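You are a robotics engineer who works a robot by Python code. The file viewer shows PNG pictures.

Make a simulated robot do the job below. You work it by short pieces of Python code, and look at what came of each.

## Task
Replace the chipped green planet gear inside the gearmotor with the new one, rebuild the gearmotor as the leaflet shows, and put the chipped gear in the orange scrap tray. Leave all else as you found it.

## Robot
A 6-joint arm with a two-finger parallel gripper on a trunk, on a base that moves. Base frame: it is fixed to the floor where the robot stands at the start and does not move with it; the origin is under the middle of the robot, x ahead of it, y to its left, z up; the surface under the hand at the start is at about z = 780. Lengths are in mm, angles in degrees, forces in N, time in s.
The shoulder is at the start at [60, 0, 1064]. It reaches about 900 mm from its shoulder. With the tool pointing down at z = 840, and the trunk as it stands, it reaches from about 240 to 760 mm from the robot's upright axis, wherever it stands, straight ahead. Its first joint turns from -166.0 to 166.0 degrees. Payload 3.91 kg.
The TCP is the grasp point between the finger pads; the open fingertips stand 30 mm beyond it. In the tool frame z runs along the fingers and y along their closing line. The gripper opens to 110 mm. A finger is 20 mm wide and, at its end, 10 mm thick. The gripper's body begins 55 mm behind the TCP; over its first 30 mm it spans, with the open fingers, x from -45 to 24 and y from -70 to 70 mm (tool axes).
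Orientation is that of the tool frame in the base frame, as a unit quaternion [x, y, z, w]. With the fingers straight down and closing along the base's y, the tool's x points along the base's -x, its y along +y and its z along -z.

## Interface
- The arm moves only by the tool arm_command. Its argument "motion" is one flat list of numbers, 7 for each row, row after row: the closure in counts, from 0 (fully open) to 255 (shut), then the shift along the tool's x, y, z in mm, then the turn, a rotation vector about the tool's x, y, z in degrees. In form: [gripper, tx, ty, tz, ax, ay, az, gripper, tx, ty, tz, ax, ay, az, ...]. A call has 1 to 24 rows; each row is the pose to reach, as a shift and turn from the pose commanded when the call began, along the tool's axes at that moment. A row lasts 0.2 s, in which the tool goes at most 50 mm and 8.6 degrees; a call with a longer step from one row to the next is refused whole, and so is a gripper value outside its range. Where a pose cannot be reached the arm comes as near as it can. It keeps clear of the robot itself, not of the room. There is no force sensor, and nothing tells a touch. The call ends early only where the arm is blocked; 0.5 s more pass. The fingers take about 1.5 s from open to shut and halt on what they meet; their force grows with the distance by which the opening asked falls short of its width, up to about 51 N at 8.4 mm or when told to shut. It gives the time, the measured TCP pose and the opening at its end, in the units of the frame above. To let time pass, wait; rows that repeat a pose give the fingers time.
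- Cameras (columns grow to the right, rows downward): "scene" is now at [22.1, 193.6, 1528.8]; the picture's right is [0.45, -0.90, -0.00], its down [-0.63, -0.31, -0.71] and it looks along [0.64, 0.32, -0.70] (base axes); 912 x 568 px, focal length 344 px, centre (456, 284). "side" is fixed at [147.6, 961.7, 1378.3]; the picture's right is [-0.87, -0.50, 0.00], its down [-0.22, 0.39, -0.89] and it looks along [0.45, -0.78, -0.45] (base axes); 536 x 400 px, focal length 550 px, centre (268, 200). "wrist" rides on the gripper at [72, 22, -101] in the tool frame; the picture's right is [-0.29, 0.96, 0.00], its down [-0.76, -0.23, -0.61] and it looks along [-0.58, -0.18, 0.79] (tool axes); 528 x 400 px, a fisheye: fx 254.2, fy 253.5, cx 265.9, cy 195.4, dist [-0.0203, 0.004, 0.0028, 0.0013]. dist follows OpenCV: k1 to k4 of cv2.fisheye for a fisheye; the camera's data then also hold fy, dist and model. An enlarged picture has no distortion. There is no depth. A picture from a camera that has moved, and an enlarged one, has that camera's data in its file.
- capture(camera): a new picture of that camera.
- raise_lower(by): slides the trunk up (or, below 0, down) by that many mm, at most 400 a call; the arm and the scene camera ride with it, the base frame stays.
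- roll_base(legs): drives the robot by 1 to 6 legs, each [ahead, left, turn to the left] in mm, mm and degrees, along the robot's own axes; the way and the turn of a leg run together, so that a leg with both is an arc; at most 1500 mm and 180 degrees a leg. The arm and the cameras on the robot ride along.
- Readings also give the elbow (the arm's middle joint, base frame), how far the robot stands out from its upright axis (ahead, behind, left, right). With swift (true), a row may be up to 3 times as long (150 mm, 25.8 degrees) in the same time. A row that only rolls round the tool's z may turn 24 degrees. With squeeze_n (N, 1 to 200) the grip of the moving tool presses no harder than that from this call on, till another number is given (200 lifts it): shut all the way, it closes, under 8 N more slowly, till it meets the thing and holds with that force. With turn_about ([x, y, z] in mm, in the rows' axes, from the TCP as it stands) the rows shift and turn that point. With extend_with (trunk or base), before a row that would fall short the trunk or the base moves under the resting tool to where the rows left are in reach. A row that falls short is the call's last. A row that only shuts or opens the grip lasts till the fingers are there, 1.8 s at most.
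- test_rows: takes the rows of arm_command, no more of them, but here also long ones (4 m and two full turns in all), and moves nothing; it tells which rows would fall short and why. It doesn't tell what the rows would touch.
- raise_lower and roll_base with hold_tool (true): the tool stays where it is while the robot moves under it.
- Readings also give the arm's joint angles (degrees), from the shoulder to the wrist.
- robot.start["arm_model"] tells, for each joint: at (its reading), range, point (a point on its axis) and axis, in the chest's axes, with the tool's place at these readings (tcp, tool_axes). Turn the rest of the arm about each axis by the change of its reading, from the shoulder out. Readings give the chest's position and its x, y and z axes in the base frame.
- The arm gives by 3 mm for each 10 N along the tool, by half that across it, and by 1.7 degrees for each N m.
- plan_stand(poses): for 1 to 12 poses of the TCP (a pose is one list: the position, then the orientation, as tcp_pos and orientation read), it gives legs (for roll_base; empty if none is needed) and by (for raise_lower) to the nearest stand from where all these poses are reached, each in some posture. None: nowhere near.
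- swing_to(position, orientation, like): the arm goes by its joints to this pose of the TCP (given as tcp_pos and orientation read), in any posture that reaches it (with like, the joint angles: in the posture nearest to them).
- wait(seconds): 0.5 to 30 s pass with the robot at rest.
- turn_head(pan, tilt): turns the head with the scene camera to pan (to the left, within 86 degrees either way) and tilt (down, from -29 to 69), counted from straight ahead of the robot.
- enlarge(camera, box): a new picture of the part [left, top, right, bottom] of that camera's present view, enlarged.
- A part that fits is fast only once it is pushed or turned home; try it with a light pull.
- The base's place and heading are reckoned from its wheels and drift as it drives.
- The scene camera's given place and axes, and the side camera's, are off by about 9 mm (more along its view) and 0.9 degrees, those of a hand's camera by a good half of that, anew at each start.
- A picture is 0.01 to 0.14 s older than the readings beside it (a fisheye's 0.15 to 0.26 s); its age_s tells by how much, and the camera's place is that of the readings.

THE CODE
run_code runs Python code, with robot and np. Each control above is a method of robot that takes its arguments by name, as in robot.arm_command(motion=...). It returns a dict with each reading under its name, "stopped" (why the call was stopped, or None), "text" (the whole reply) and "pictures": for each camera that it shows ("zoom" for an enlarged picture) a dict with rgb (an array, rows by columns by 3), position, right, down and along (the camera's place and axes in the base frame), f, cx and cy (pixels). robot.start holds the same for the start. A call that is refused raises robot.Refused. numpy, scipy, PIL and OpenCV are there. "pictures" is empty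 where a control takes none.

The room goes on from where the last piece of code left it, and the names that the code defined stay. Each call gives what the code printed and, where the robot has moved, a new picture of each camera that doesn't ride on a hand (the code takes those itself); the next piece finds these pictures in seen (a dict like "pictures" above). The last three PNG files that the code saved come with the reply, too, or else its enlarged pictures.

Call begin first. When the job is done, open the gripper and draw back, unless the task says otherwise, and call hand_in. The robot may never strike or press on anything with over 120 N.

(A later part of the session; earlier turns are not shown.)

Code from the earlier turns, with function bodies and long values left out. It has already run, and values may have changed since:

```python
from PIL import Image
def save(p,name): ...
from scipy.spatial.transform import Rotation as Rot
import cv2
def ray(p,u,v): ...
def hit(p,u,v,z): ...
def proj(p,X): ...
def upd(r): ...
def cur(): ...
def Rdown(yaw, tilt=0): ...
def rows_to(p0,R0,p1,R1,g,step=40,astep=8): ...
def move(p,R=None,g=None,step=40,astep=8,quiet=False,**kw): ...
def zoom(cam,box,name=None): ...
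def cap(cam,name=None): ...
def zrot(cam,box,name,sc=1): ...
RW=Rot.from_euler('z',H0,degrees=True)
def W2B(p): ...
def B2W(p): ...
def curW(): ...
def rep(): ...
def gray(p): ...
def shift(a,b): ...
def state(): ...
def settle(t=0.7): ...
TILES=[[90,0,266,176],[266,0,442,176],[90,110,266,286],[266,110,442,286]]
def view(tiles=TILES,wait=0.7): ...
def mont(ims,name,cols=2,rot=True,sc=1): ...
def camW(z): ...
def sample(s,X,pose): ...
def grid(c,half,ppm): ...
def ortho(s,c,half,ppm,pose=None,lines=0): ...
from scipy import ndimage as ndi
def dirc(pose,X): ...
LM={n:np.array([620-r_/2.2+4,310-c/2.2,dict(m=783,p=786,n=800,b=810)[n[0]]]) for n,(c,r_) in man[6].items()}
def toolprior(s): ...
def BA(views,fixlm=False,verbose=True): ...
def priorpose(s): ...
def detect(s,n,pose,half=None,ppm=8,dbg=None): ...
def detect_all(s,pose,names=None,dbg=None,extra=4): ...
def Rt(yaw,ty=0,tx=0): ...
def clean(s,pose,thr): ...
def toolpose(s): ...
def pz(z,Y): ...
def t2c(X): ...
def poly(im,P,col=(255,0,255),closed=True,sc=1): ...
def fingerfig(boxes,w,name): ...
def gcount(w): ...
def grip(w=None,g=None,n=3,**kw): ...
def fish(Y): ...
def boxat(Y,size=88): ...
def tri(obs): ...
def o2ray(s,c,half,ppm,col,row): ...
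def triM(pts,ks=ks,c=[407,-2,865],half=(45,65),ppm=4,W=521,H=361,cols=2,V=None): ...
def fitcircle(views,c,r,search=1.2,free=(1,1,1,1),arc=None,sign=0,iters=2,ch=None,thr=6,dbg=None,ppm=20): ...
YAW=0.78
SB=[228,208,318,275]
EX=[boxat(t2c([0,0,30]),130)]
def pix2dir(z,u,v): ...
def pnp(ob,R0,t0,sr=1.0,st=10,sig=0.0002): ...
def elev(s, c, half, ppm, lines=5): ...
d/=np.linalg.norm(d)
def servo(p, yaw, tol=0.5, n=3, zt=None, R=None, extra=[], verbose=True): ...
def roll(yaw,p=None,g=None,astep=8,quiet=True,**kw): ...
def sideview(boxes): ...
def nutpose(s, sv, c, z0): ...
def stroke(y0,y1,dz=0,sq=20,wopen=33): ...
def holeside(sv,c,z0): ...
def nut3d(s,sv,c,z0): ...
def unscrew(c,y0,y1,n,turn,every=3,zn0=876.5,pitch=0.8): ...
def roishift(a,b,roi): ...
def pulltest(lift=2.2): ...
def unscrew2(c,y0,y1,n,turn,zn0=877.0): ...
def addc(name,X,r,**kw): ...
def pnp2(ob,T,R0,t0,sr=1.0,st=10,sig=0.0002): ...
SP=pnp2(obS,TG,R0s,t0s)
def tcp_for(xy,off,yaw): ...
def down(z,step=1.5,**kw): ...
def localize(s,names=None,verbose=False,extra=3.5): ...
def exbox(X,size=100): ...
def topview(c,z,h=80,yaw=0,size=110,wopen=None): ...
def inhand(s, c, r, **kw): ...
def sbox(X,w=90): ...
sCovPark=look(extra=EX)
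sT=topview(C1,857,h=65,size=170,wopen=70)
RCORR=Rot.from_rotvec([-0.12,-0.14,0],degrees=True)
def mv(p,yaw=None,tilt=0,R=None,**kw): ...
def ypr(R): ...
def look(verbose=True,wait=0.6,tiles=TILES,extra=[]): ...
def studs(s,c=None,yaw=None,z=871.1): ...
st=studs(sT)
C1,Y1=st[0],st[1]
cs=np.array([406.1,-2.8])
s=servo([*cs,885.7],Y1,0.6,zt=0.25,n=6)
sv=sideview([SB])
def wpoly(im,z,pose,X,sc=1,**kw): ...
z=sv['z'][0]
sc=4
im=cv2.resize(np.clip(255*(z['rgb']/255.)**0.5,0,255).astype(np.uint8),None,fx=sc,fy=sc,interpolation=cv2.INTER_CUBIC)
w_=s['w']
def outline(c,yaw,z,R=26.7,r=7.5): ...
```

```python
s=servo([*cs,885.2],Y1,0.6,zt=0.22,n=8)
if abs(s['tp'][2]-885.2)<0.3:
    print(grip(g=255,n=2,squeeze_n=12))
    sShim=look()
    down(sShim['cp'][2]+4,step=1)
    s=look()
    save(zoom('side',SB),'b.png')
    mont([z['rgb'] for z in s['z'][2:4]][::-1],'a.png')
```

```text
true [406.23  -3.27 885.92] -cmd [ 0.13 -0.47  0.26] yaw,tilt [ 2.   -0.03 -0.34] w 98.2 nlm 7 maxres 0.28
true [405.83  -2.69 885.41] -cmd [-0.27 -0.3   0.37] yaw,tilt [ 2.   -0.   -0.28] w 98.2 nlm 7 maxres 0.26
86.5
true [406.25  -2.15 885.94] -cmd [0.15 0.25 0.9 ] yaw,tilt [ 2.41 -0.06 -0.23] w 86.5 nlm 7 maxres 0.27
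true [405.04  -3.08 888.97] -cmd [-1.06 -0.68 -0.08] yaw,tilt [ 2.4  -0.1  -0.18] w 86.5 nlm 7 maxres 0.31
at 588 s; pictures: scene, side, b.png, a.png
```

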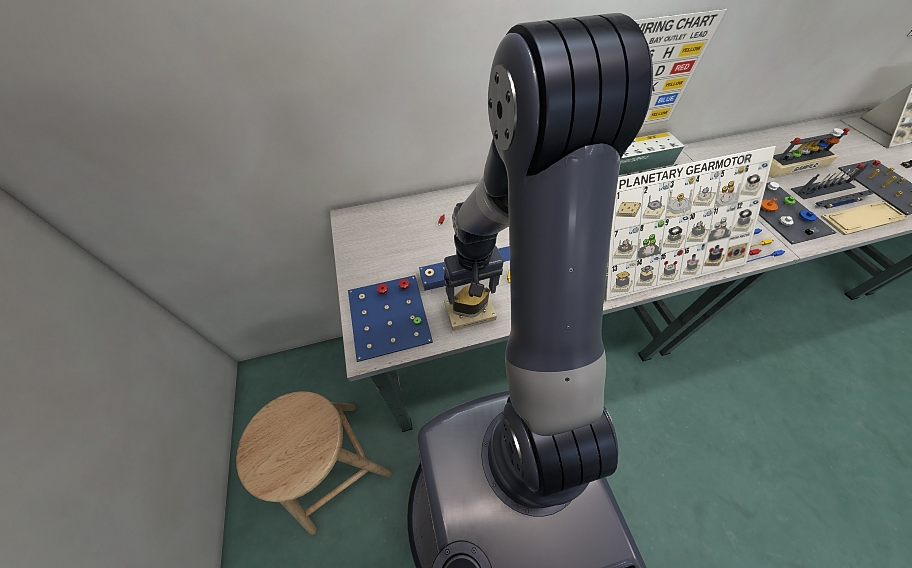

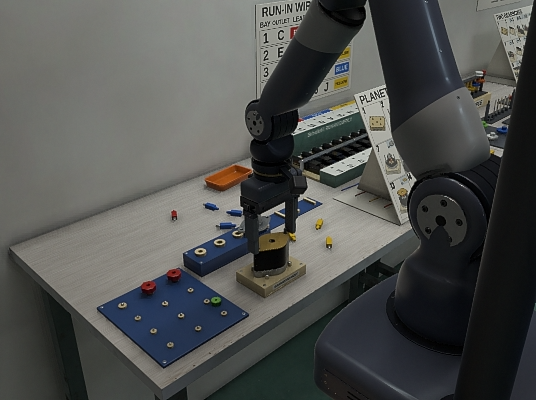

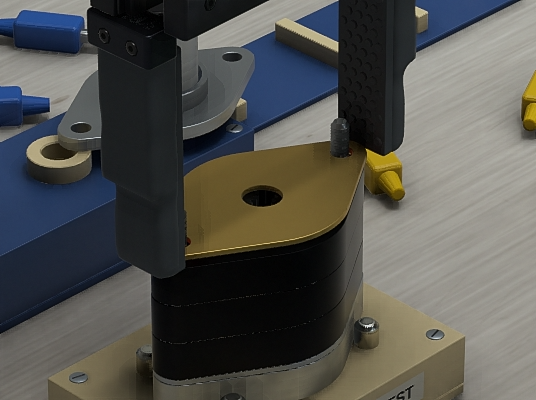

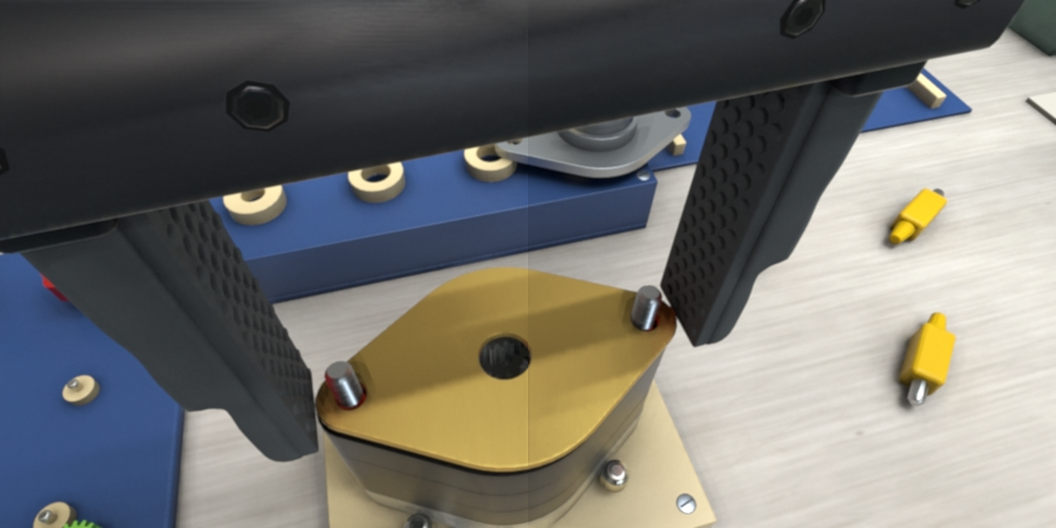

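```python
down(908,step=2.5)
PS=np.array([560.,-245.])
mv([*PS,908],YAW,step=20,quiet=True);mv([*PS,826],step=12,quiet=True)
s=look()
save(zoom('side',sbox([*PS,795],100)),'b.png')
mont([z['rgb'] for z in s['z'][2:4]][::-1],'a.png')
for sg in (1,-1):print(inhand(s,(0,36*sg,28.8),3.5,search=1.3,thr=20,free=(1,1,0,1)))
print(inhand(s,(0,0,28.8),6.2,search=1.3,thr=20,free=(1,1,0,1)))
```

```text
true [ 560.   -244.92  825.2 ] -cmd [ 0.    0.08 -0.8 ] yaw,tilt [0.96 0.12 0.03] w 0.0 nlm 0 maxres 0.00
Traceback (most recent call last):
  File "code60", line 8, in <module>
    for sg in (1,-1):print(inhand(s,(0,36*sg,28.8),3.5,search=1.3,thr=20,free=(1,1,0,1)))
                           ~~~~~~^^^^^^^^^^^^^^^^^^^^^^^^^^^^^^^^^^^^^^^^^^^^^^^^^^^^^^^
  File "code54", line 11, in inhand
    a=fitcircle([t],(c[0],-c[1],-c[2]),r,**kw);x=a[0];return np.array([x[0],-x[1],-x[2],x[3]]),a[1],a[2]
  File "code21", line 33, in fitcircle
    sol=least_squares(f,x[fr],loss='cauchy',f_scale=0.1);x[fr]=sol.x;search=max(0.6,search*0.6)
  File "code21", line 31, in f
    xx=x.copy();xx[fr]=y;P=O+D*((xx[2]-O[:,2])/D[:,2])[:,None]
                                       ~^^^^^
IndexError: too many indices for array: array is 1-dimensional, but 2 were indexed
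at 597 s; pictures: scene, side, b.png, a.png
```

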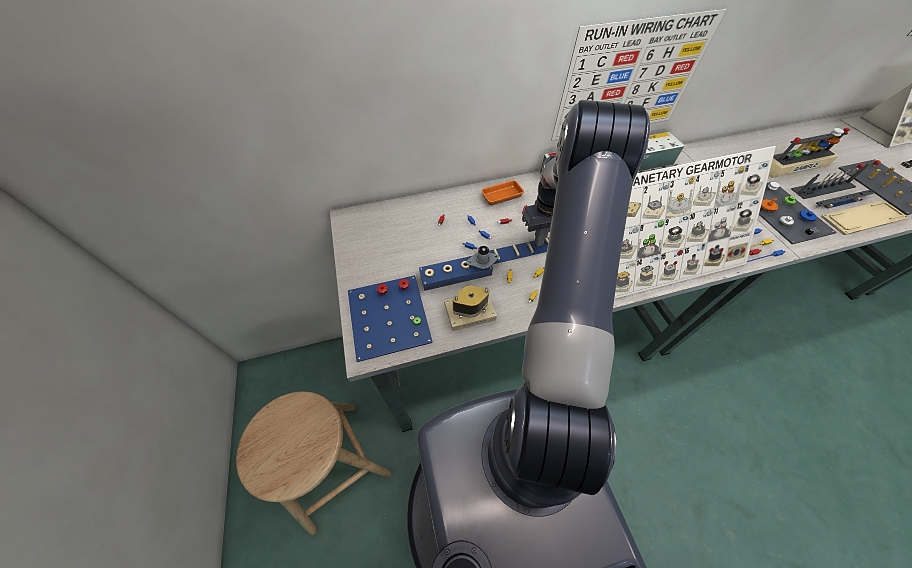

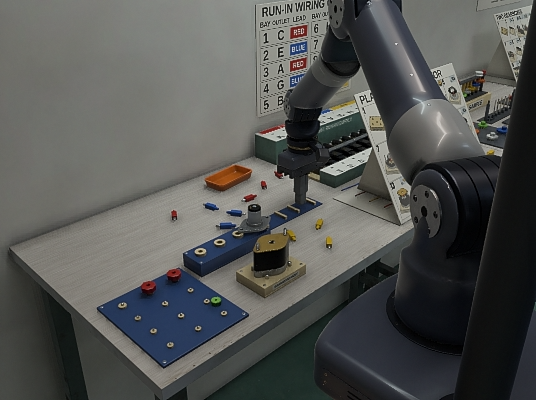

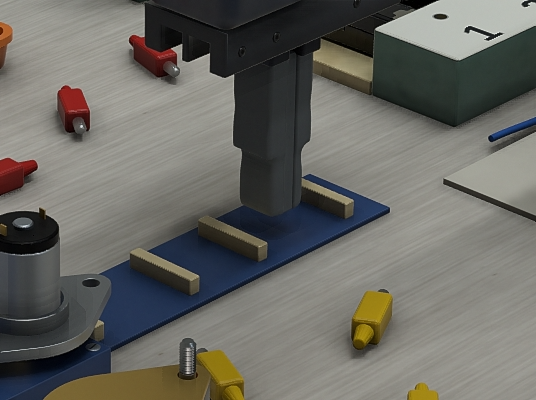

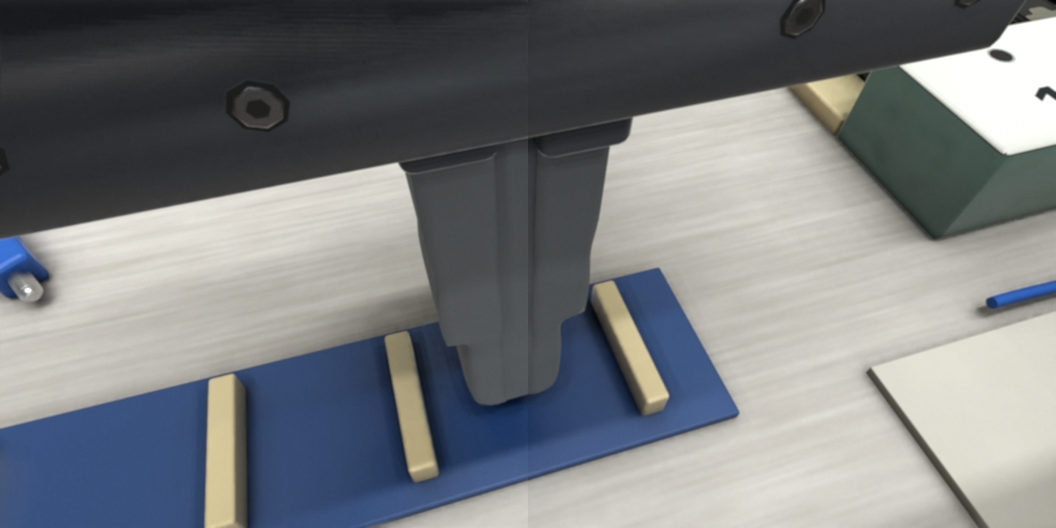

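```python
down(930,step=30)
sT=topview(C1,857,h=65,size=170,wopen=98)
Image.fromarray(ortho(sT,[*C1,857],(32,52),10,lines=10)).save('a.png')
print(studs(sT))
mont([zoom('side',SB)['rgb'],zoom('side',[228,235,318,302])['rgb']],'b.png',rot=False)
```

```text
true [474.31 -18.3  921.71] -cmd [ 0.09  0.52 -0.29] yaw,tilt [-0.04  0.03  0.15] w 98.1 nlm 8 maxres 0.23
(array([406.51,  -2.92]), np.float64(2.2417781565176718), np.float64(71.90452494754213), array([2.03, 2.09]))
at 601 s; pictures: scene, side, a.png, b.png
```

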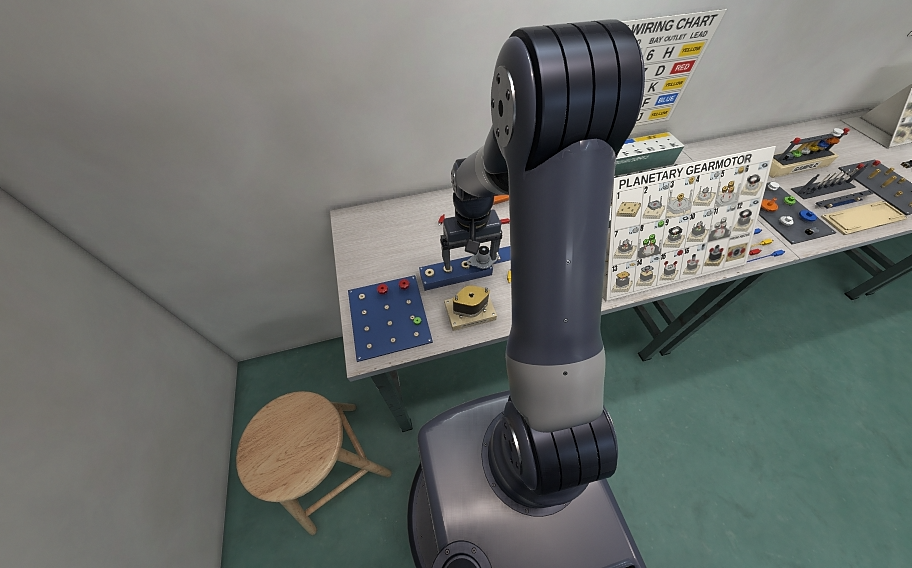

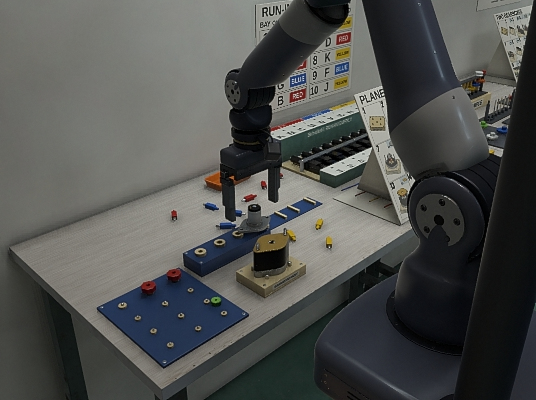

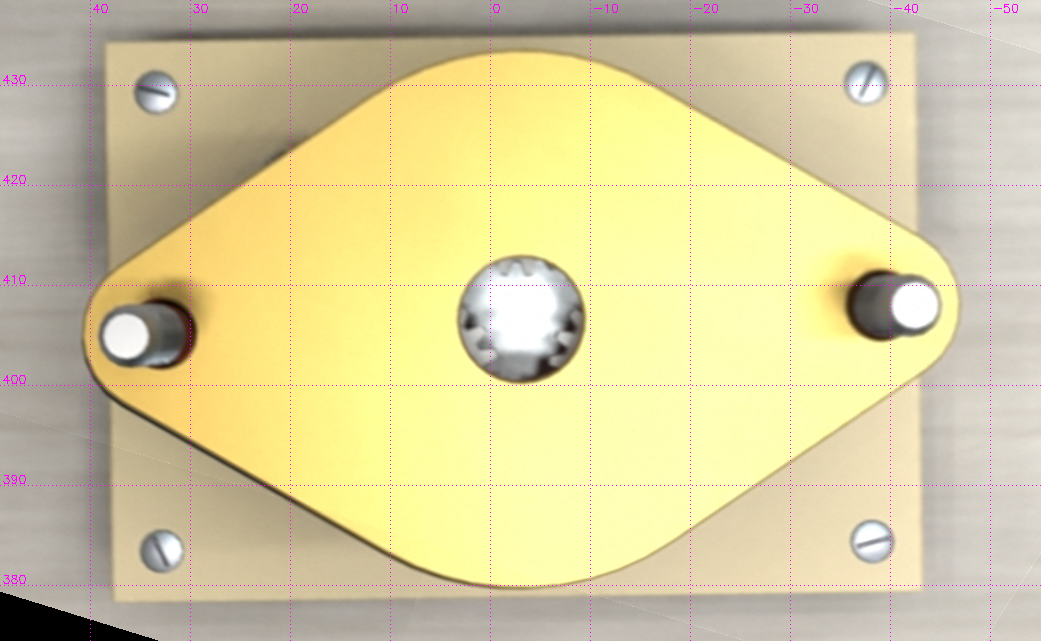

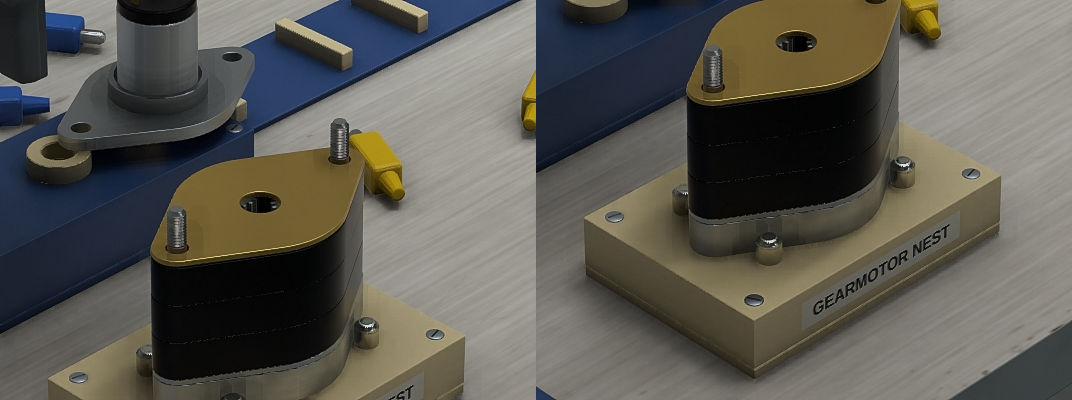

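```python
sHole=topview(C1,853,h=50,size=88,yaw=0)
Image.fromarray(ortho(sHole,[*C1,853],(9,9),35,lines=5)).save('c.png')
cs=np.array([406.3,-2.9])
mv([*cs,915],Y1,quiet=True);mv([*cs,876],Y1,step=8,quiet=True)
s=servo([*(cs+[0,0.3]),874.8],Y1,0.45,zt=0.8,n=4)
print(grip(g=255,n=2,squeeze_n=25))
sR3=look()
down(sR3['cp'][2]+4,step=0.8)
s=look()
save(zoom('side',SB),'b.png')
mont([z['rgb'] for z in s['z'][2:4]][::-1],'a.png')
```

```text
true [474.55 -18.47 903.08] -cmd [0.32 0.35 0.08] yaw,tilt [-0.06  0.05  0.09] w 98.1 nlm 8 maxres 0.30
true [406.35  -2.03 876.69] -cmd [0.05 0.87 0.69] yaw,tilt [ 2.1  -0.07 -0.4 ] w 98.1 nlm 7 maxres 0.31
true [406.03  -2.62 874.24] -cmd [-0.27  0.77 -0.15] yaw,tilt [ 2.1  -0.11 -0.14] w 98.1 nlm 6 maxres 0.39
86.9
true [406.16  -3.26 874.7 ] -cmd [-0.14  0.12  0.31] yaw,tilt [ 2.02  0.18 -0.53] w 86.9 nlm 7 maxres 0.29
true [405.84  -3.64 877.93] -cmd [-0.46 -0.25 -0.46] yaw,tilt [ 2.04  0.32 -0.54] w 86.9 nlm 7 maxres 0.32
at 609 s; pictures: scene, side, c.png, b.png, a.png
```

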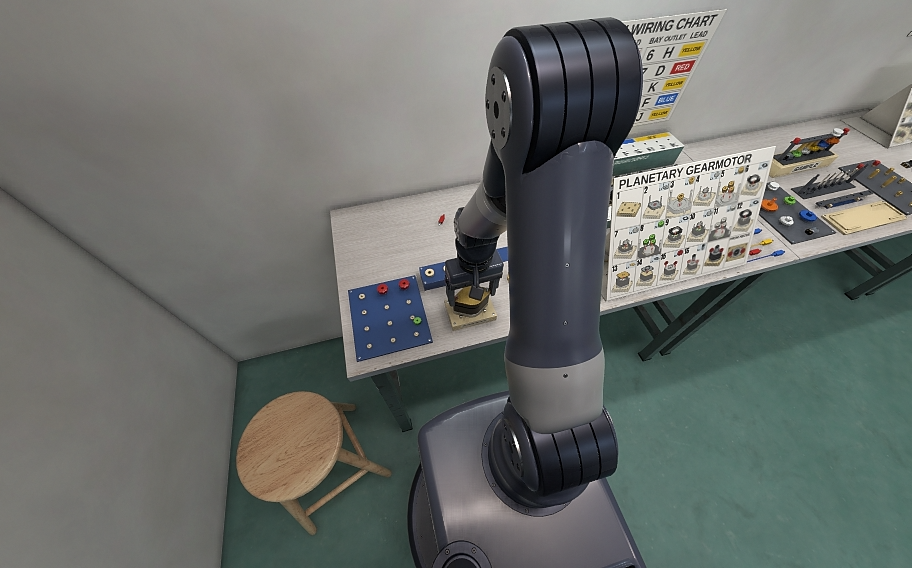

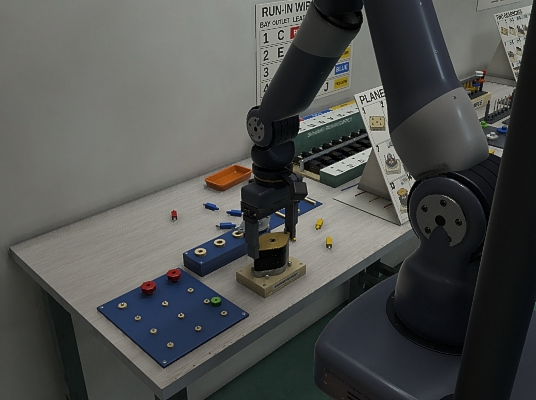

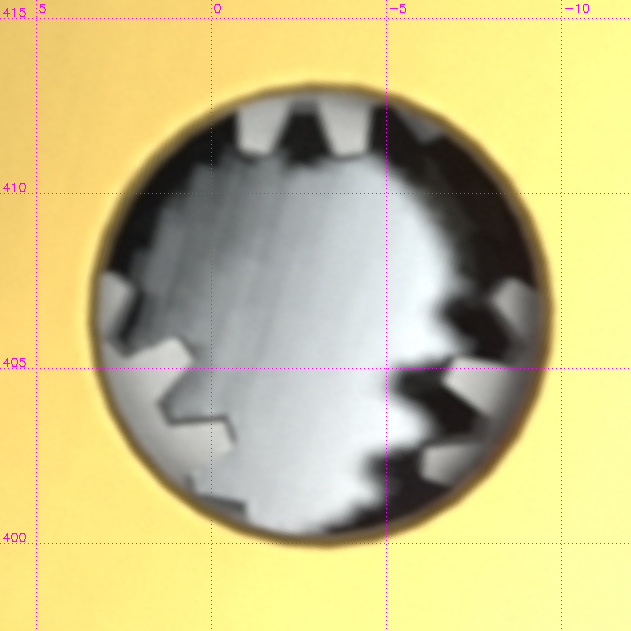

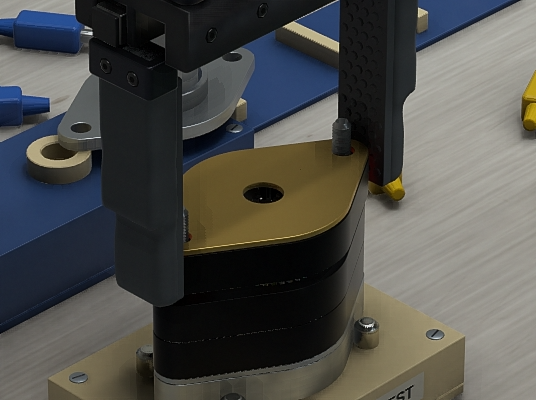

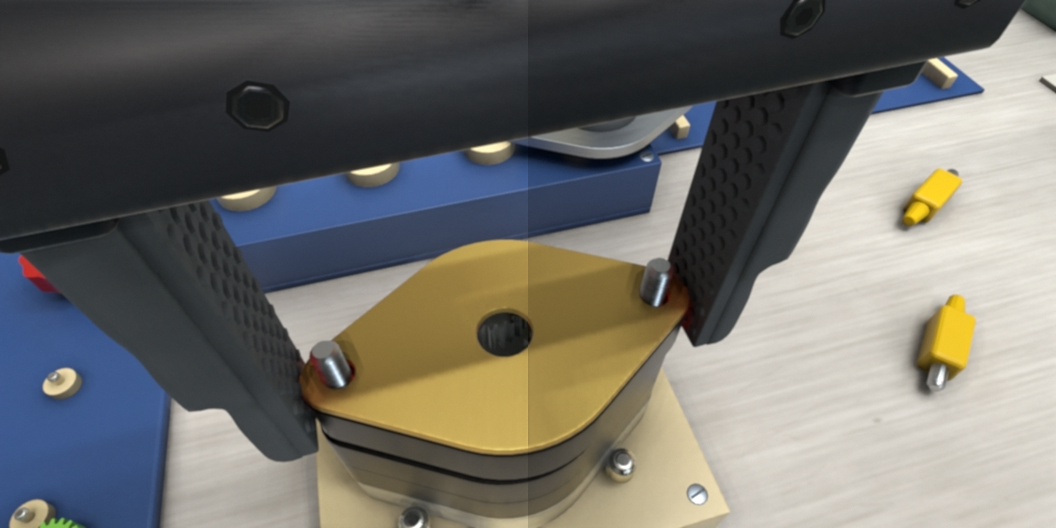

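```python
z0=sR3['cp'][2]
down(z0+16,step=0.8);s=look();i0=zoom('side',SB)['rgb']
down(z0+36,step=1.5);s=look();i1=zoom('side',SB)['rgb']
g_=lambda im,ga=0.6:np.clip(255*(im/255.)**ga,0,255).astype(np.uint8)
mont([g_(i0),g_(i1)],'b.png',rot=False)
mont([z['rgb'] for z in s['z'][2:4]][::-1],'a.png')
for sg in (1,-1):print(inhand(s,(-0.3,36*sg-0.3,17.5),3.5,search=1.3,thr=20,free=(1,1,0,1)))
print(inhand(s,(-0.3,-0.3,17.5),6.2,search=1.3,thr=20,free=(1,1,0,1)))
```

```text
true [405.99  -3.77 889.43] -cmd [-0.31 -0.39 -0.97] yaw,tilt [ 2.05  0.36 -0.44] w 86.9 nlm 7 maxres 0.28
true [405.7   -4.21 910.22] -cmd [-0.6  -0.82 -0.17] yaw,tilt [ 2.05  0.27 -0.4 ] w 86.9 nlm 8 maxres 0.29
(array([-0.17, 35.73, 17.5 ,  3.44]), 0.045731205325735935, 90)
(array([ -0.02, -36.32,  17.5 ,   3.37]), 0.06855461421793363, 85)
(array([ 0.42, -0.24, 17.5 ,  5.87]), 0.06336699503417709, 88)
at 617 s; pictures: scene, side, b.png, a.png
```

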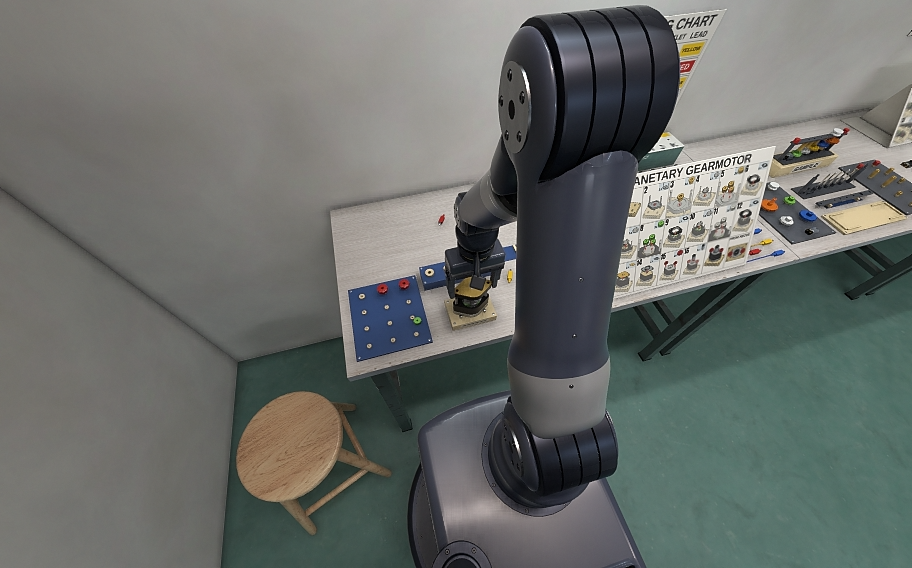

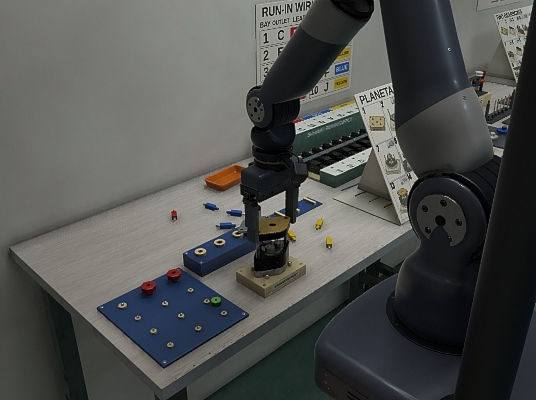

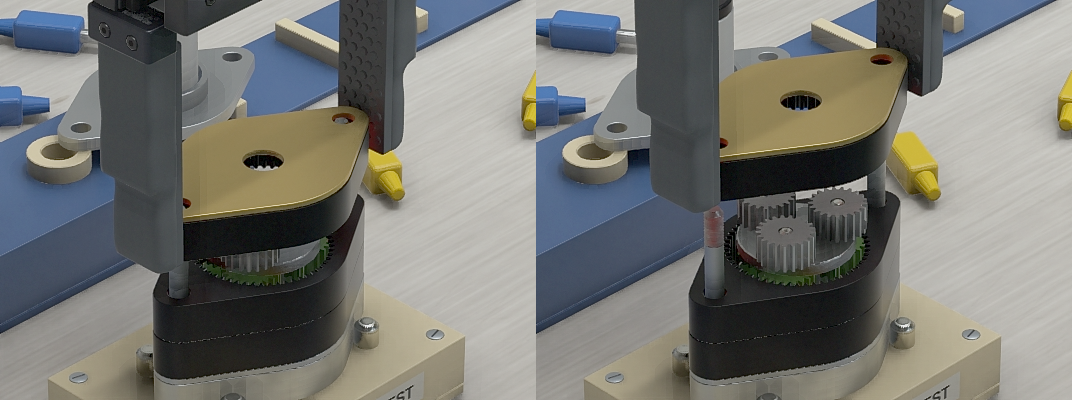

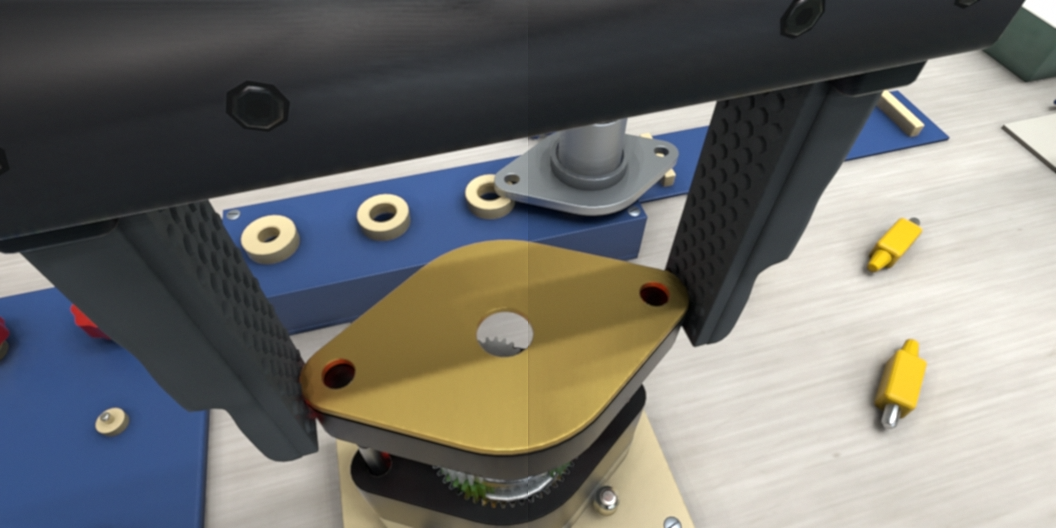

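```python
down(920,step=5)
mv([*PS,920],YAW,step=15,quiet=True);mv([*PS,832],step=12,quiet=True)
s=look()
for zc in (826,824,822.5):
    down(zc,step=1.5);s=look(tiles=TILES[2:]);
    if s['tp'][2]-s['cp'][2]>0.6:break
sv=sideview([sbox([*PS,795],90)]);save(sv['z'][0],'b.png')
mont([z['rgb'] for z in s['z']][::-1],'a.png')
print(inhand(s,(-0.3,36-0.3,17.5),3.5,search=1.3,thr=20,free=(1,1,0,1)))
```

```text
true [ 559.76 -244.77  831.19] -cmd [-0.24  0.23 -0.81] yaw,tilt [ 0.75 -0.07 -0.13] w 86.9 nlm 0 maxres 0.00
true [ 560.19 -244.61  825.91] -cmd [ 0.19  0.39 -0.09] yaw,tilt [ 0.71 -0.06 -0.11] w 86.9 nlm 0 maxres 0.00
true [ 559.79 -245.42  823.51] -cmd [-0.21 -0.42 -0.49] yaw,tilt [ 0.73 -0.15 -0.07] w 86.9 nlm 0 maxres 0.00
true [ 559.78 -245.29  822.99] -cmd [-0.22 -0.29  0.49] yaw,tilt [ 0.73 -0.14 -0.11] w 86.9 nlm 0 maxres 0.00
(array([ 0.4 , 35.61, 17.5 ,  2.94]), 0.0959023644480188, 90)
at 629 s; pictures: scene, side, b.png, a.png
```

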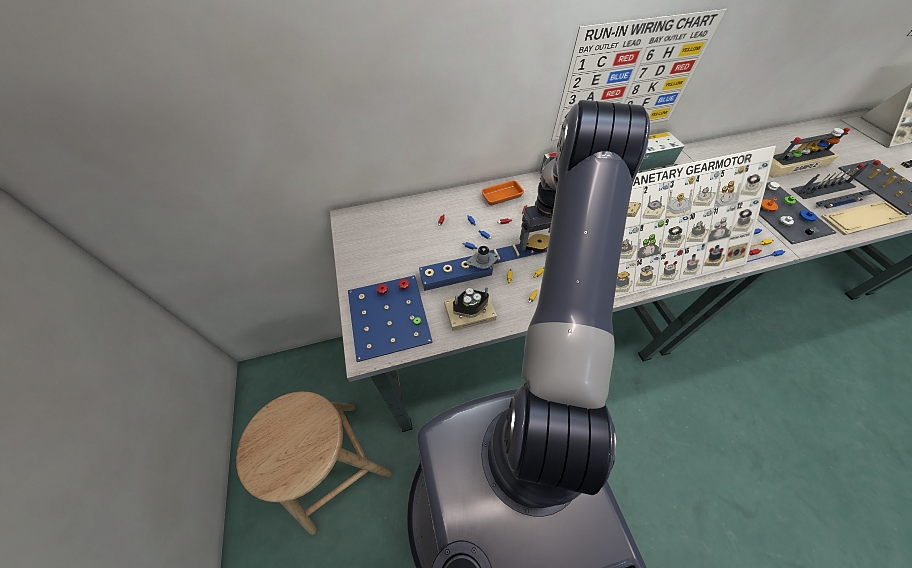

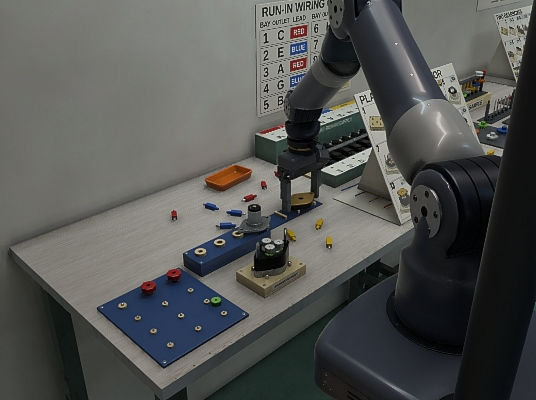

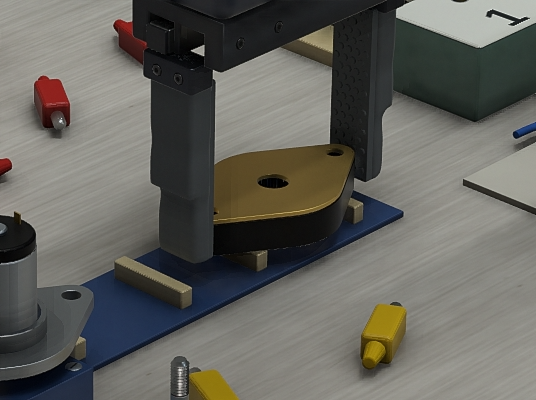

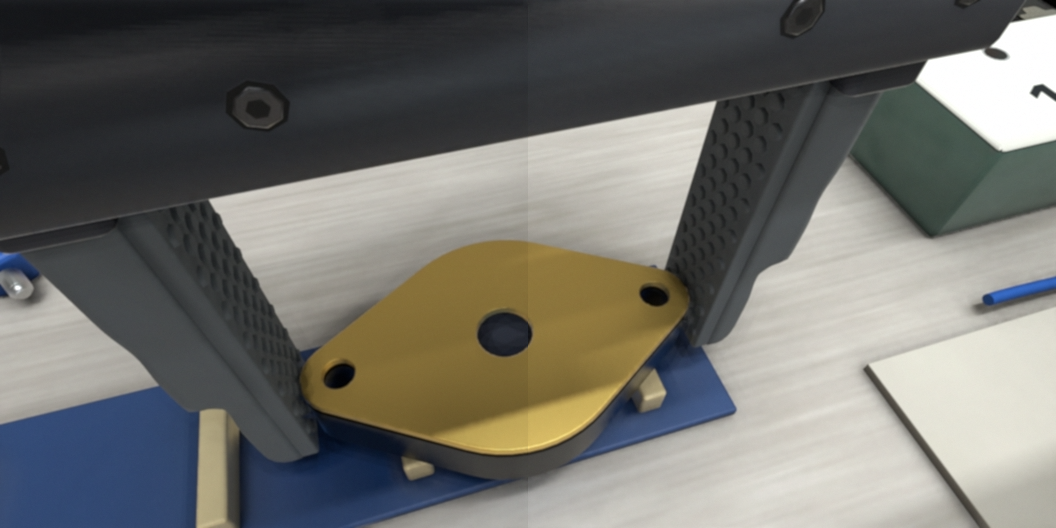

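```python
down(821.8);sR3Park=look(tiles=TILES[2:])
grip(98,n=1);s=look(tiles=TILES[2:]);mont([sR3Park['z'][1]['rgb'],s['z'][1]['rgb']],'c.png')
down(930,step=20)
sW=topview(C1,853,h=52,size=100,yaw=0)
print(studs(sW))
Image.fromarray(ortho(sW,[*C1,853],(27,27),18,lines=10)).save('a.png')
sv=sideview([SB]);Image.fromarray(elev(sv,[*C1,848],(32,22),14,lines=2)).save('b.png')
```

```text
true [ 559.32 -245.65  822.85] -cmd [-0.68 -0.65  1.05] yaw,tilt [ 0.73 -0.13 -0.1 ] w 86.9 nlm 0 maxres 0.00
true [ 559.71 -245.54  820.58] -cmd [-0.29 -0.54 -1.22] yaw,tilt [ 0.77 -0.16 -0.09] w 98.1 nlm 0 maxres 0.00
true [474.88 -18.95 905.29] -cmd [ 0.66 -0.13  0.29] yaw,tilt [ 0.15  0.16 -0.15] w 98.1 nlm 8 maxres 0.25
(array([406.46,  -3.27]), np.float64(2.2326757714063805), np.float64(71.95414726234603), array([2.03, 2.11]))
at 635 s; pictures: scene, side, c.png, a.png, b.png
```

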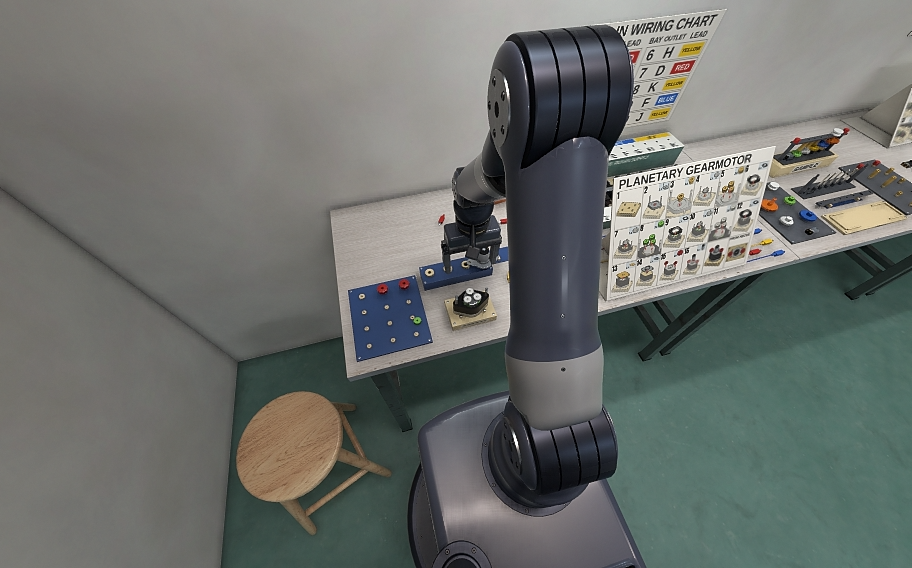

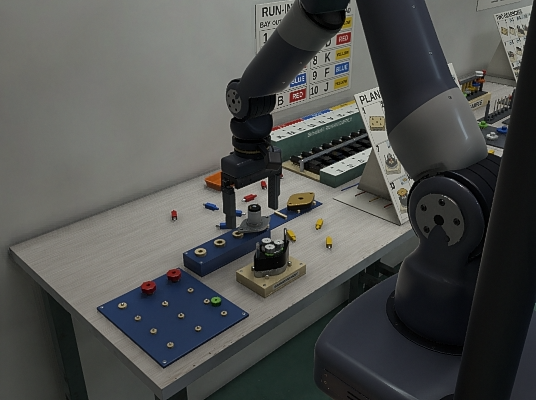

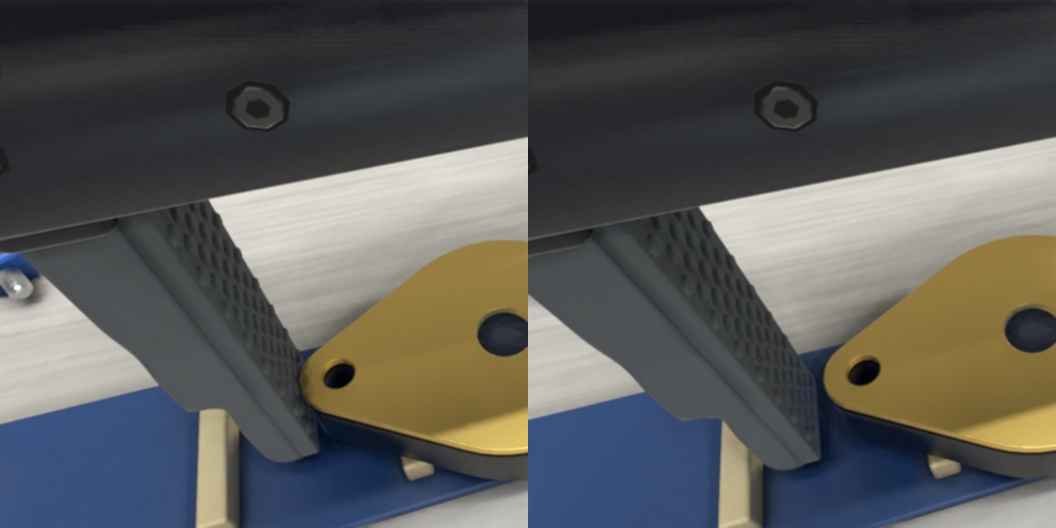

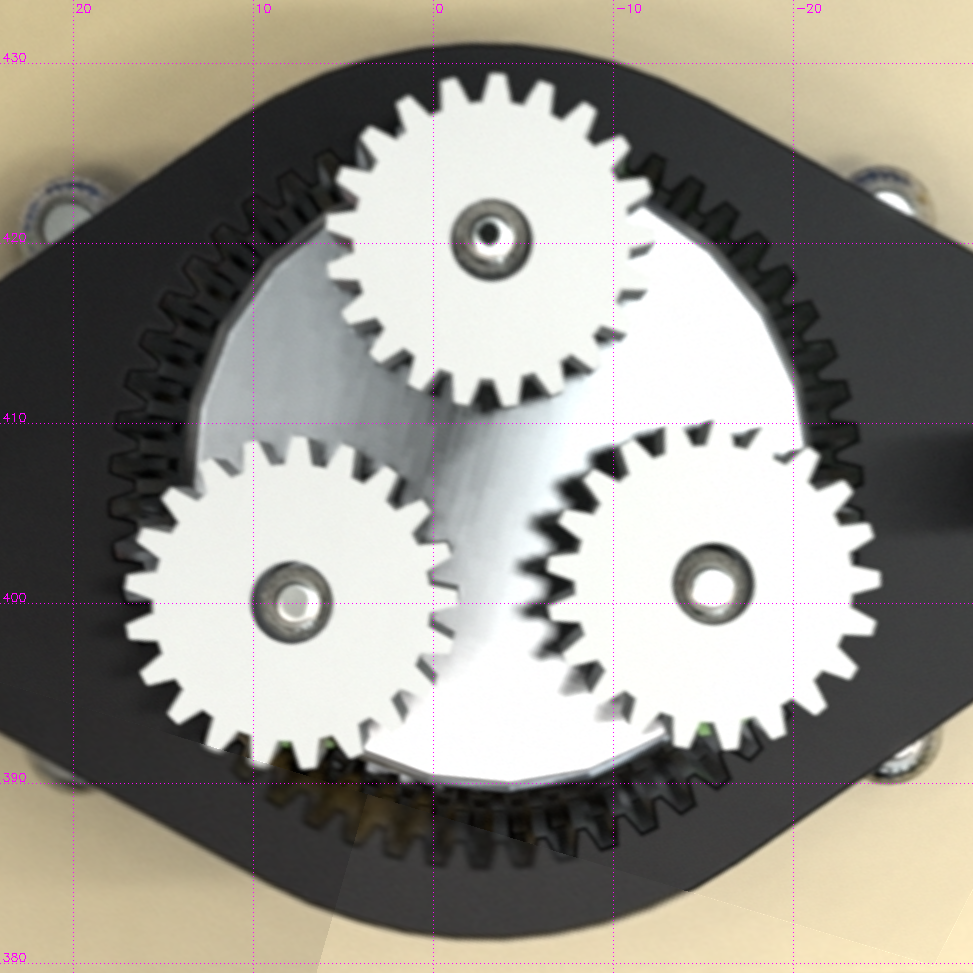

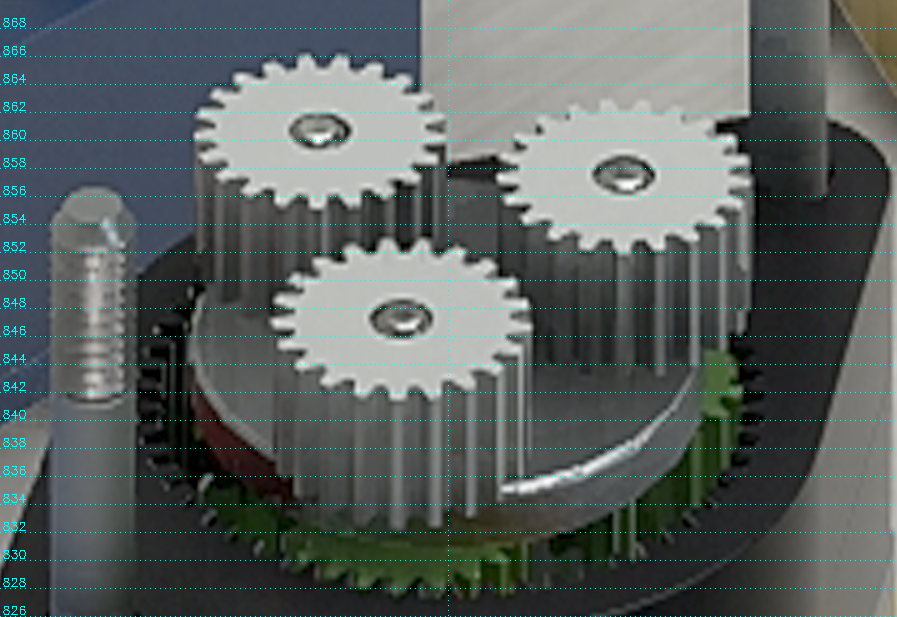

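```python
def harm(s,c,N,r0,r1,ch=(1/3,1/3,1/3),arc=None,clip=None):
    a=np.radians(np.arange(0,360,0.25) if arc is None else arc);rr=np.linspace(r0,r1,7)
    X=np.stack([c[0]+np.outer(np.cos(a),rr),c[1]+np.outer(np.sin(a),rr),np.full((len(a),len(rr)),c[2])],-1)
    q=sample(s,X,s['pose']).astype(float)@np.array(ch)
    if clip is not None:q=clip(q)
    q=q.mean(1);q=q-ndi.uniform_filter1d(q,int(360/N/0.25),mode='wrap' if arc is None else 'nearest')
    h=(q*np.exp(1j*N*a)).mean();return np.degrees(np.angle(h))/N,abs(h)
def wrapp(x,p):return (x+p/2)%p-p/2
PP=360/21
def planets(s,c,az0,z,ch=(1/3,1/3,1/3),views=None,thr=40):
    out=[]
    for k in range(3):
        az=np.radians(az0+120*k);g=(c[0]+13.2*np.cos(az),c[1]+13.2*np.sin(az),z)
        a=fitcircle(views or [s],g,2.2,search=1.1,sign=1,ch=ch,thr=thr,free=(1,1,bool(views),1),iters=3)[0]
        ph,m=harm(s,a[:3],21,8.0,8.9,ch=ch,arc=np.degrees(az)+np.arange(-4*PP,4*PP,0.25));out.append([*a,ph,m])
    out=np.array(out);cc=out[:,:2].mean(0);az=np.degrees(np.arctan2(out[:,1]-cc[1],out[:,0]-cc[0]));az=az0+wrapp(az-az0-120*np.arange(3),360).mean()
    print('centre',cc,'az %.2f'%az,'R',np.linalg.norm(out[:,:2]-cc,axis=1));print(out,'phase rel. radial',wrapp(out[:,4]-az,PP))
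    return out,cc,az
mv([430,-30,905],0,quiet=True);sW2=look(extra=[exbox([*C1,853],110)])
mv([440,30,905],-50,quiet=True);sW3=look(extra=[exbox([*C1,853],110)])
W0=planets(sW,C1,0.7,854.5,views=[sW,sW2,sW3])
C1=studs(sW)[0]
print('ring2 tooth',harm(sW,[*C1,841.8],54,21.3,22.1,arc=np.r_[np.arange(40,80,.25)]),harm(sW,[*C1,841.8],54,21.3,22.1,arc=np.r_[np.arange(160,200,.25)]),harm(sW,[*C1,841.8],54,21.3,22.1,arc=np.r_[np.arange(280,320,.25)]))
print('carrier top',fitcircle([sW,sW2,sW3],(*C1,845.5),17.5,search=1,sign=-1,thr=30,arc=np.r_[np.arange(48,73,2.),np.arange(168,193,2.),np.arange(288,313,2.)]))
mont([g_(ortho(k,[*C1,841.8],(25,25),14,lines=10),0.5) for k in (sW2,sW3)],'a.png',rot=False)
```

```text
true [431.35 -30.87 905.78] -cmd [ 1.35 -0.87  0.78] yaw,tilt [ 0.15  0.07 -0.21] w 98.1 nlm 6 maxres 0.30
true [439.53  30.34 904.9 ] -cmd [-0.47  0.34 -0.1 ] yaw,tilt [-50.01   0.22  -0.09] w 98.1 nlm 7 maxres 0.17
centre [407.04  -3.61] az 2.17 R [12.94 13.34 13.2 ]
[[419.98  -3.2  854.74   2.25  -2.37  56.07]
 [400.06   7.76 854.71   2.26  -2.92  57.14]
 [401.09 -15.39 854.69   2.23  -2.13  55.16]] phase rel. radial [-4.55 -5.09 -4.3 ]
ring2 tooth (np.float64(-2.566355013503512), np.float64(1.2943695193098994)) (np.float64(1.8520128718477409), np.float64(5.169472725498189)) (np.float64(2.124550351509701), np.float64(7.45835799444639))
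carrier top (array([406.98,  -3.7 , 845.51,  17.85]), 0.07233148256118582, 115)
at 639 s; pictures: scene, side, a.png
```

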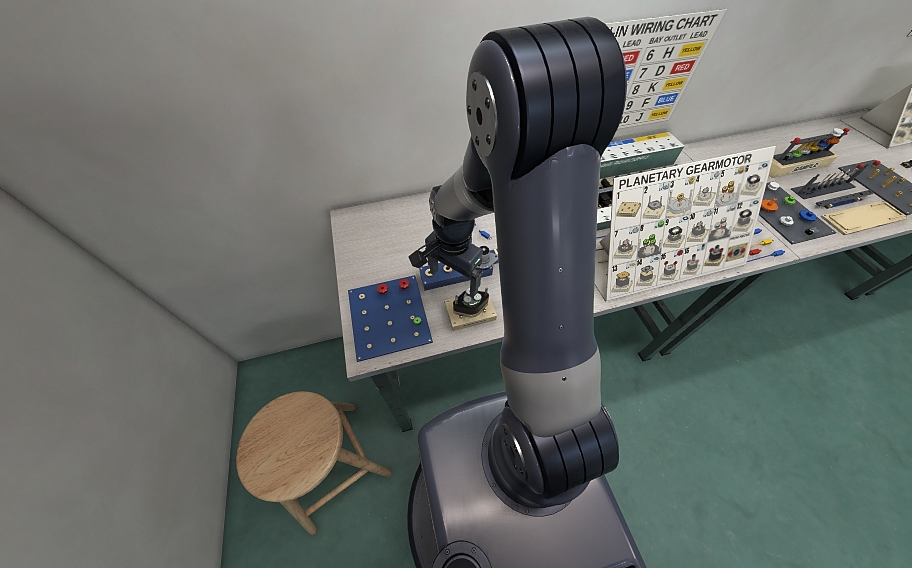

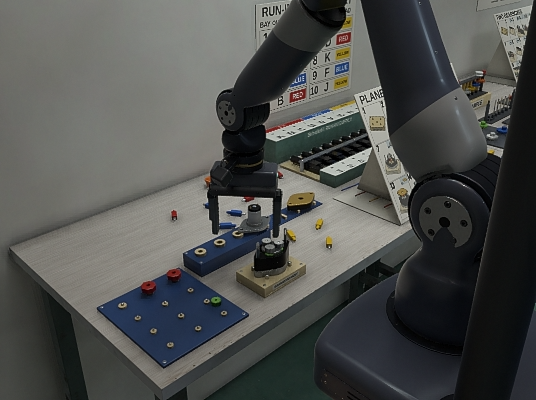

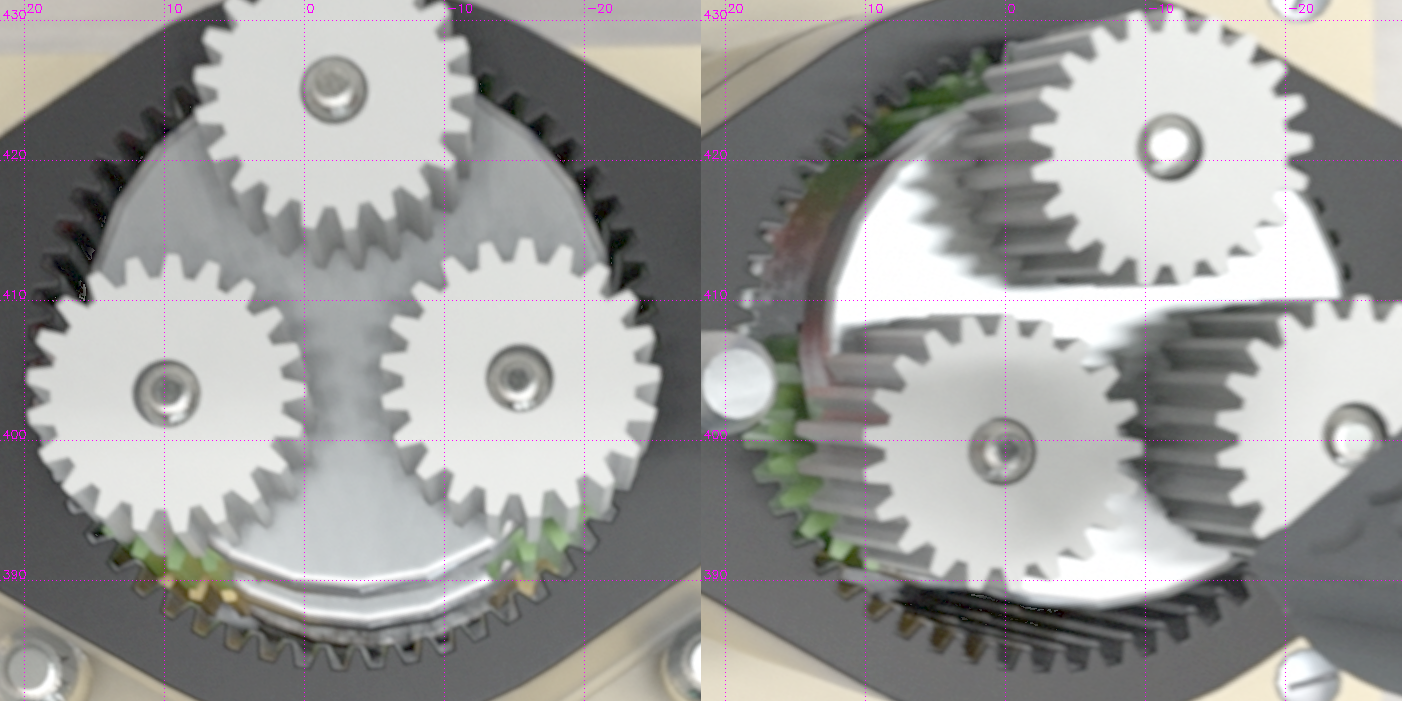

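```python
A_,B_=W0[0][0,:2],W0[0][1,:2];mid=(A_+B_)/2;dAB=B_-A_;YC=np.degrees(np.arctan2(dAB[1],dAB[0]))-90;print(mid,YC)
t=tcp_for(mid,(0,-0.3),YC)
mv([440,10,915],0,quiet=True);mv([*t,915],YC,g=gcount(50),quiet=True);settle();mv([*t,890],YC,step=10,quiet=True)
s=servo([*t,890],YC,0.6,zt=2,n=2)
down(s['cp'][2]-15.8,step=4)
s=servo([*t,874.2],YC,0.45,zt=0.8,n=4,extra=EX)
i0=s['z'][-1]['rgb']
print(grip(g=255,n=2,squeeze_n=14))
sCar=look(extra=EX)
down(sCar['cp'][2]+3.5,step=0.8)
s=look(extra=EX)
mont([i0,s['z'][-1]['rgb']],'a.png')
sv=sideview([SB]);Image.fromarray(elev(sv,[*C1,848],(40,22),12,lines=0)).save('b.png')
```

```text
[410.02   2.28] 61.16014025341008
true [408.7    3.55 889.43] -cmd [-1.06  1.13 -0.57] yaw,tilt [61.14  0.18  0.02] w 50.5 nlm 5 maxres 0.32
true [409.57   1.65 888.91] -cmd [-1.09  0.19 -1.09] yaw,tilt [61.15  0.18 -0.03] w 50.5 nlm 6 maxres 0.42
true [409.56   1.69 888.95] -cmd [-1.1  -0.43 -1.05] yaw,tilt [61.15  0.16 -0.03] w 50.5 nlm 6 maxres 0.40
true [410.46   1.73 873.6 ] -cmd [-0.2  -0.39 -0.6 ] yaw,tilt [61.15  0.1   0.05] w 50.5 nlm 5 maxres 0.37
true [409.64   2.93 873.92] -cmd [-0.43  0.22 -0.79] yaw,tilt [61.15  0.2   0.09] w 50.5 nlm 4 maxres 0.22
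true [409.89   2.44 874.77] -cmd [-0.18  0.17  0.06] yaw,tilt [61.12  0.13  0.08] w 50.5 nlm 3 maxres 0.08
36.8
true [410.04   2.56 874.36] -cmd [-0.03  0.28 -0.35] yaw,tilt [61.18 -0.13 -0.06] w 36.8 nlm 4 maxres 0.30
true [408.93   2.84 877.8 ] -cmd [-1.14  0.57 -0.41] yaw,tilt [61.2  -0.11 -0.04] w 36.8 nlm 5 maxres 0.36
at 665 s; pictures: scene, side, a.png, b.png
```

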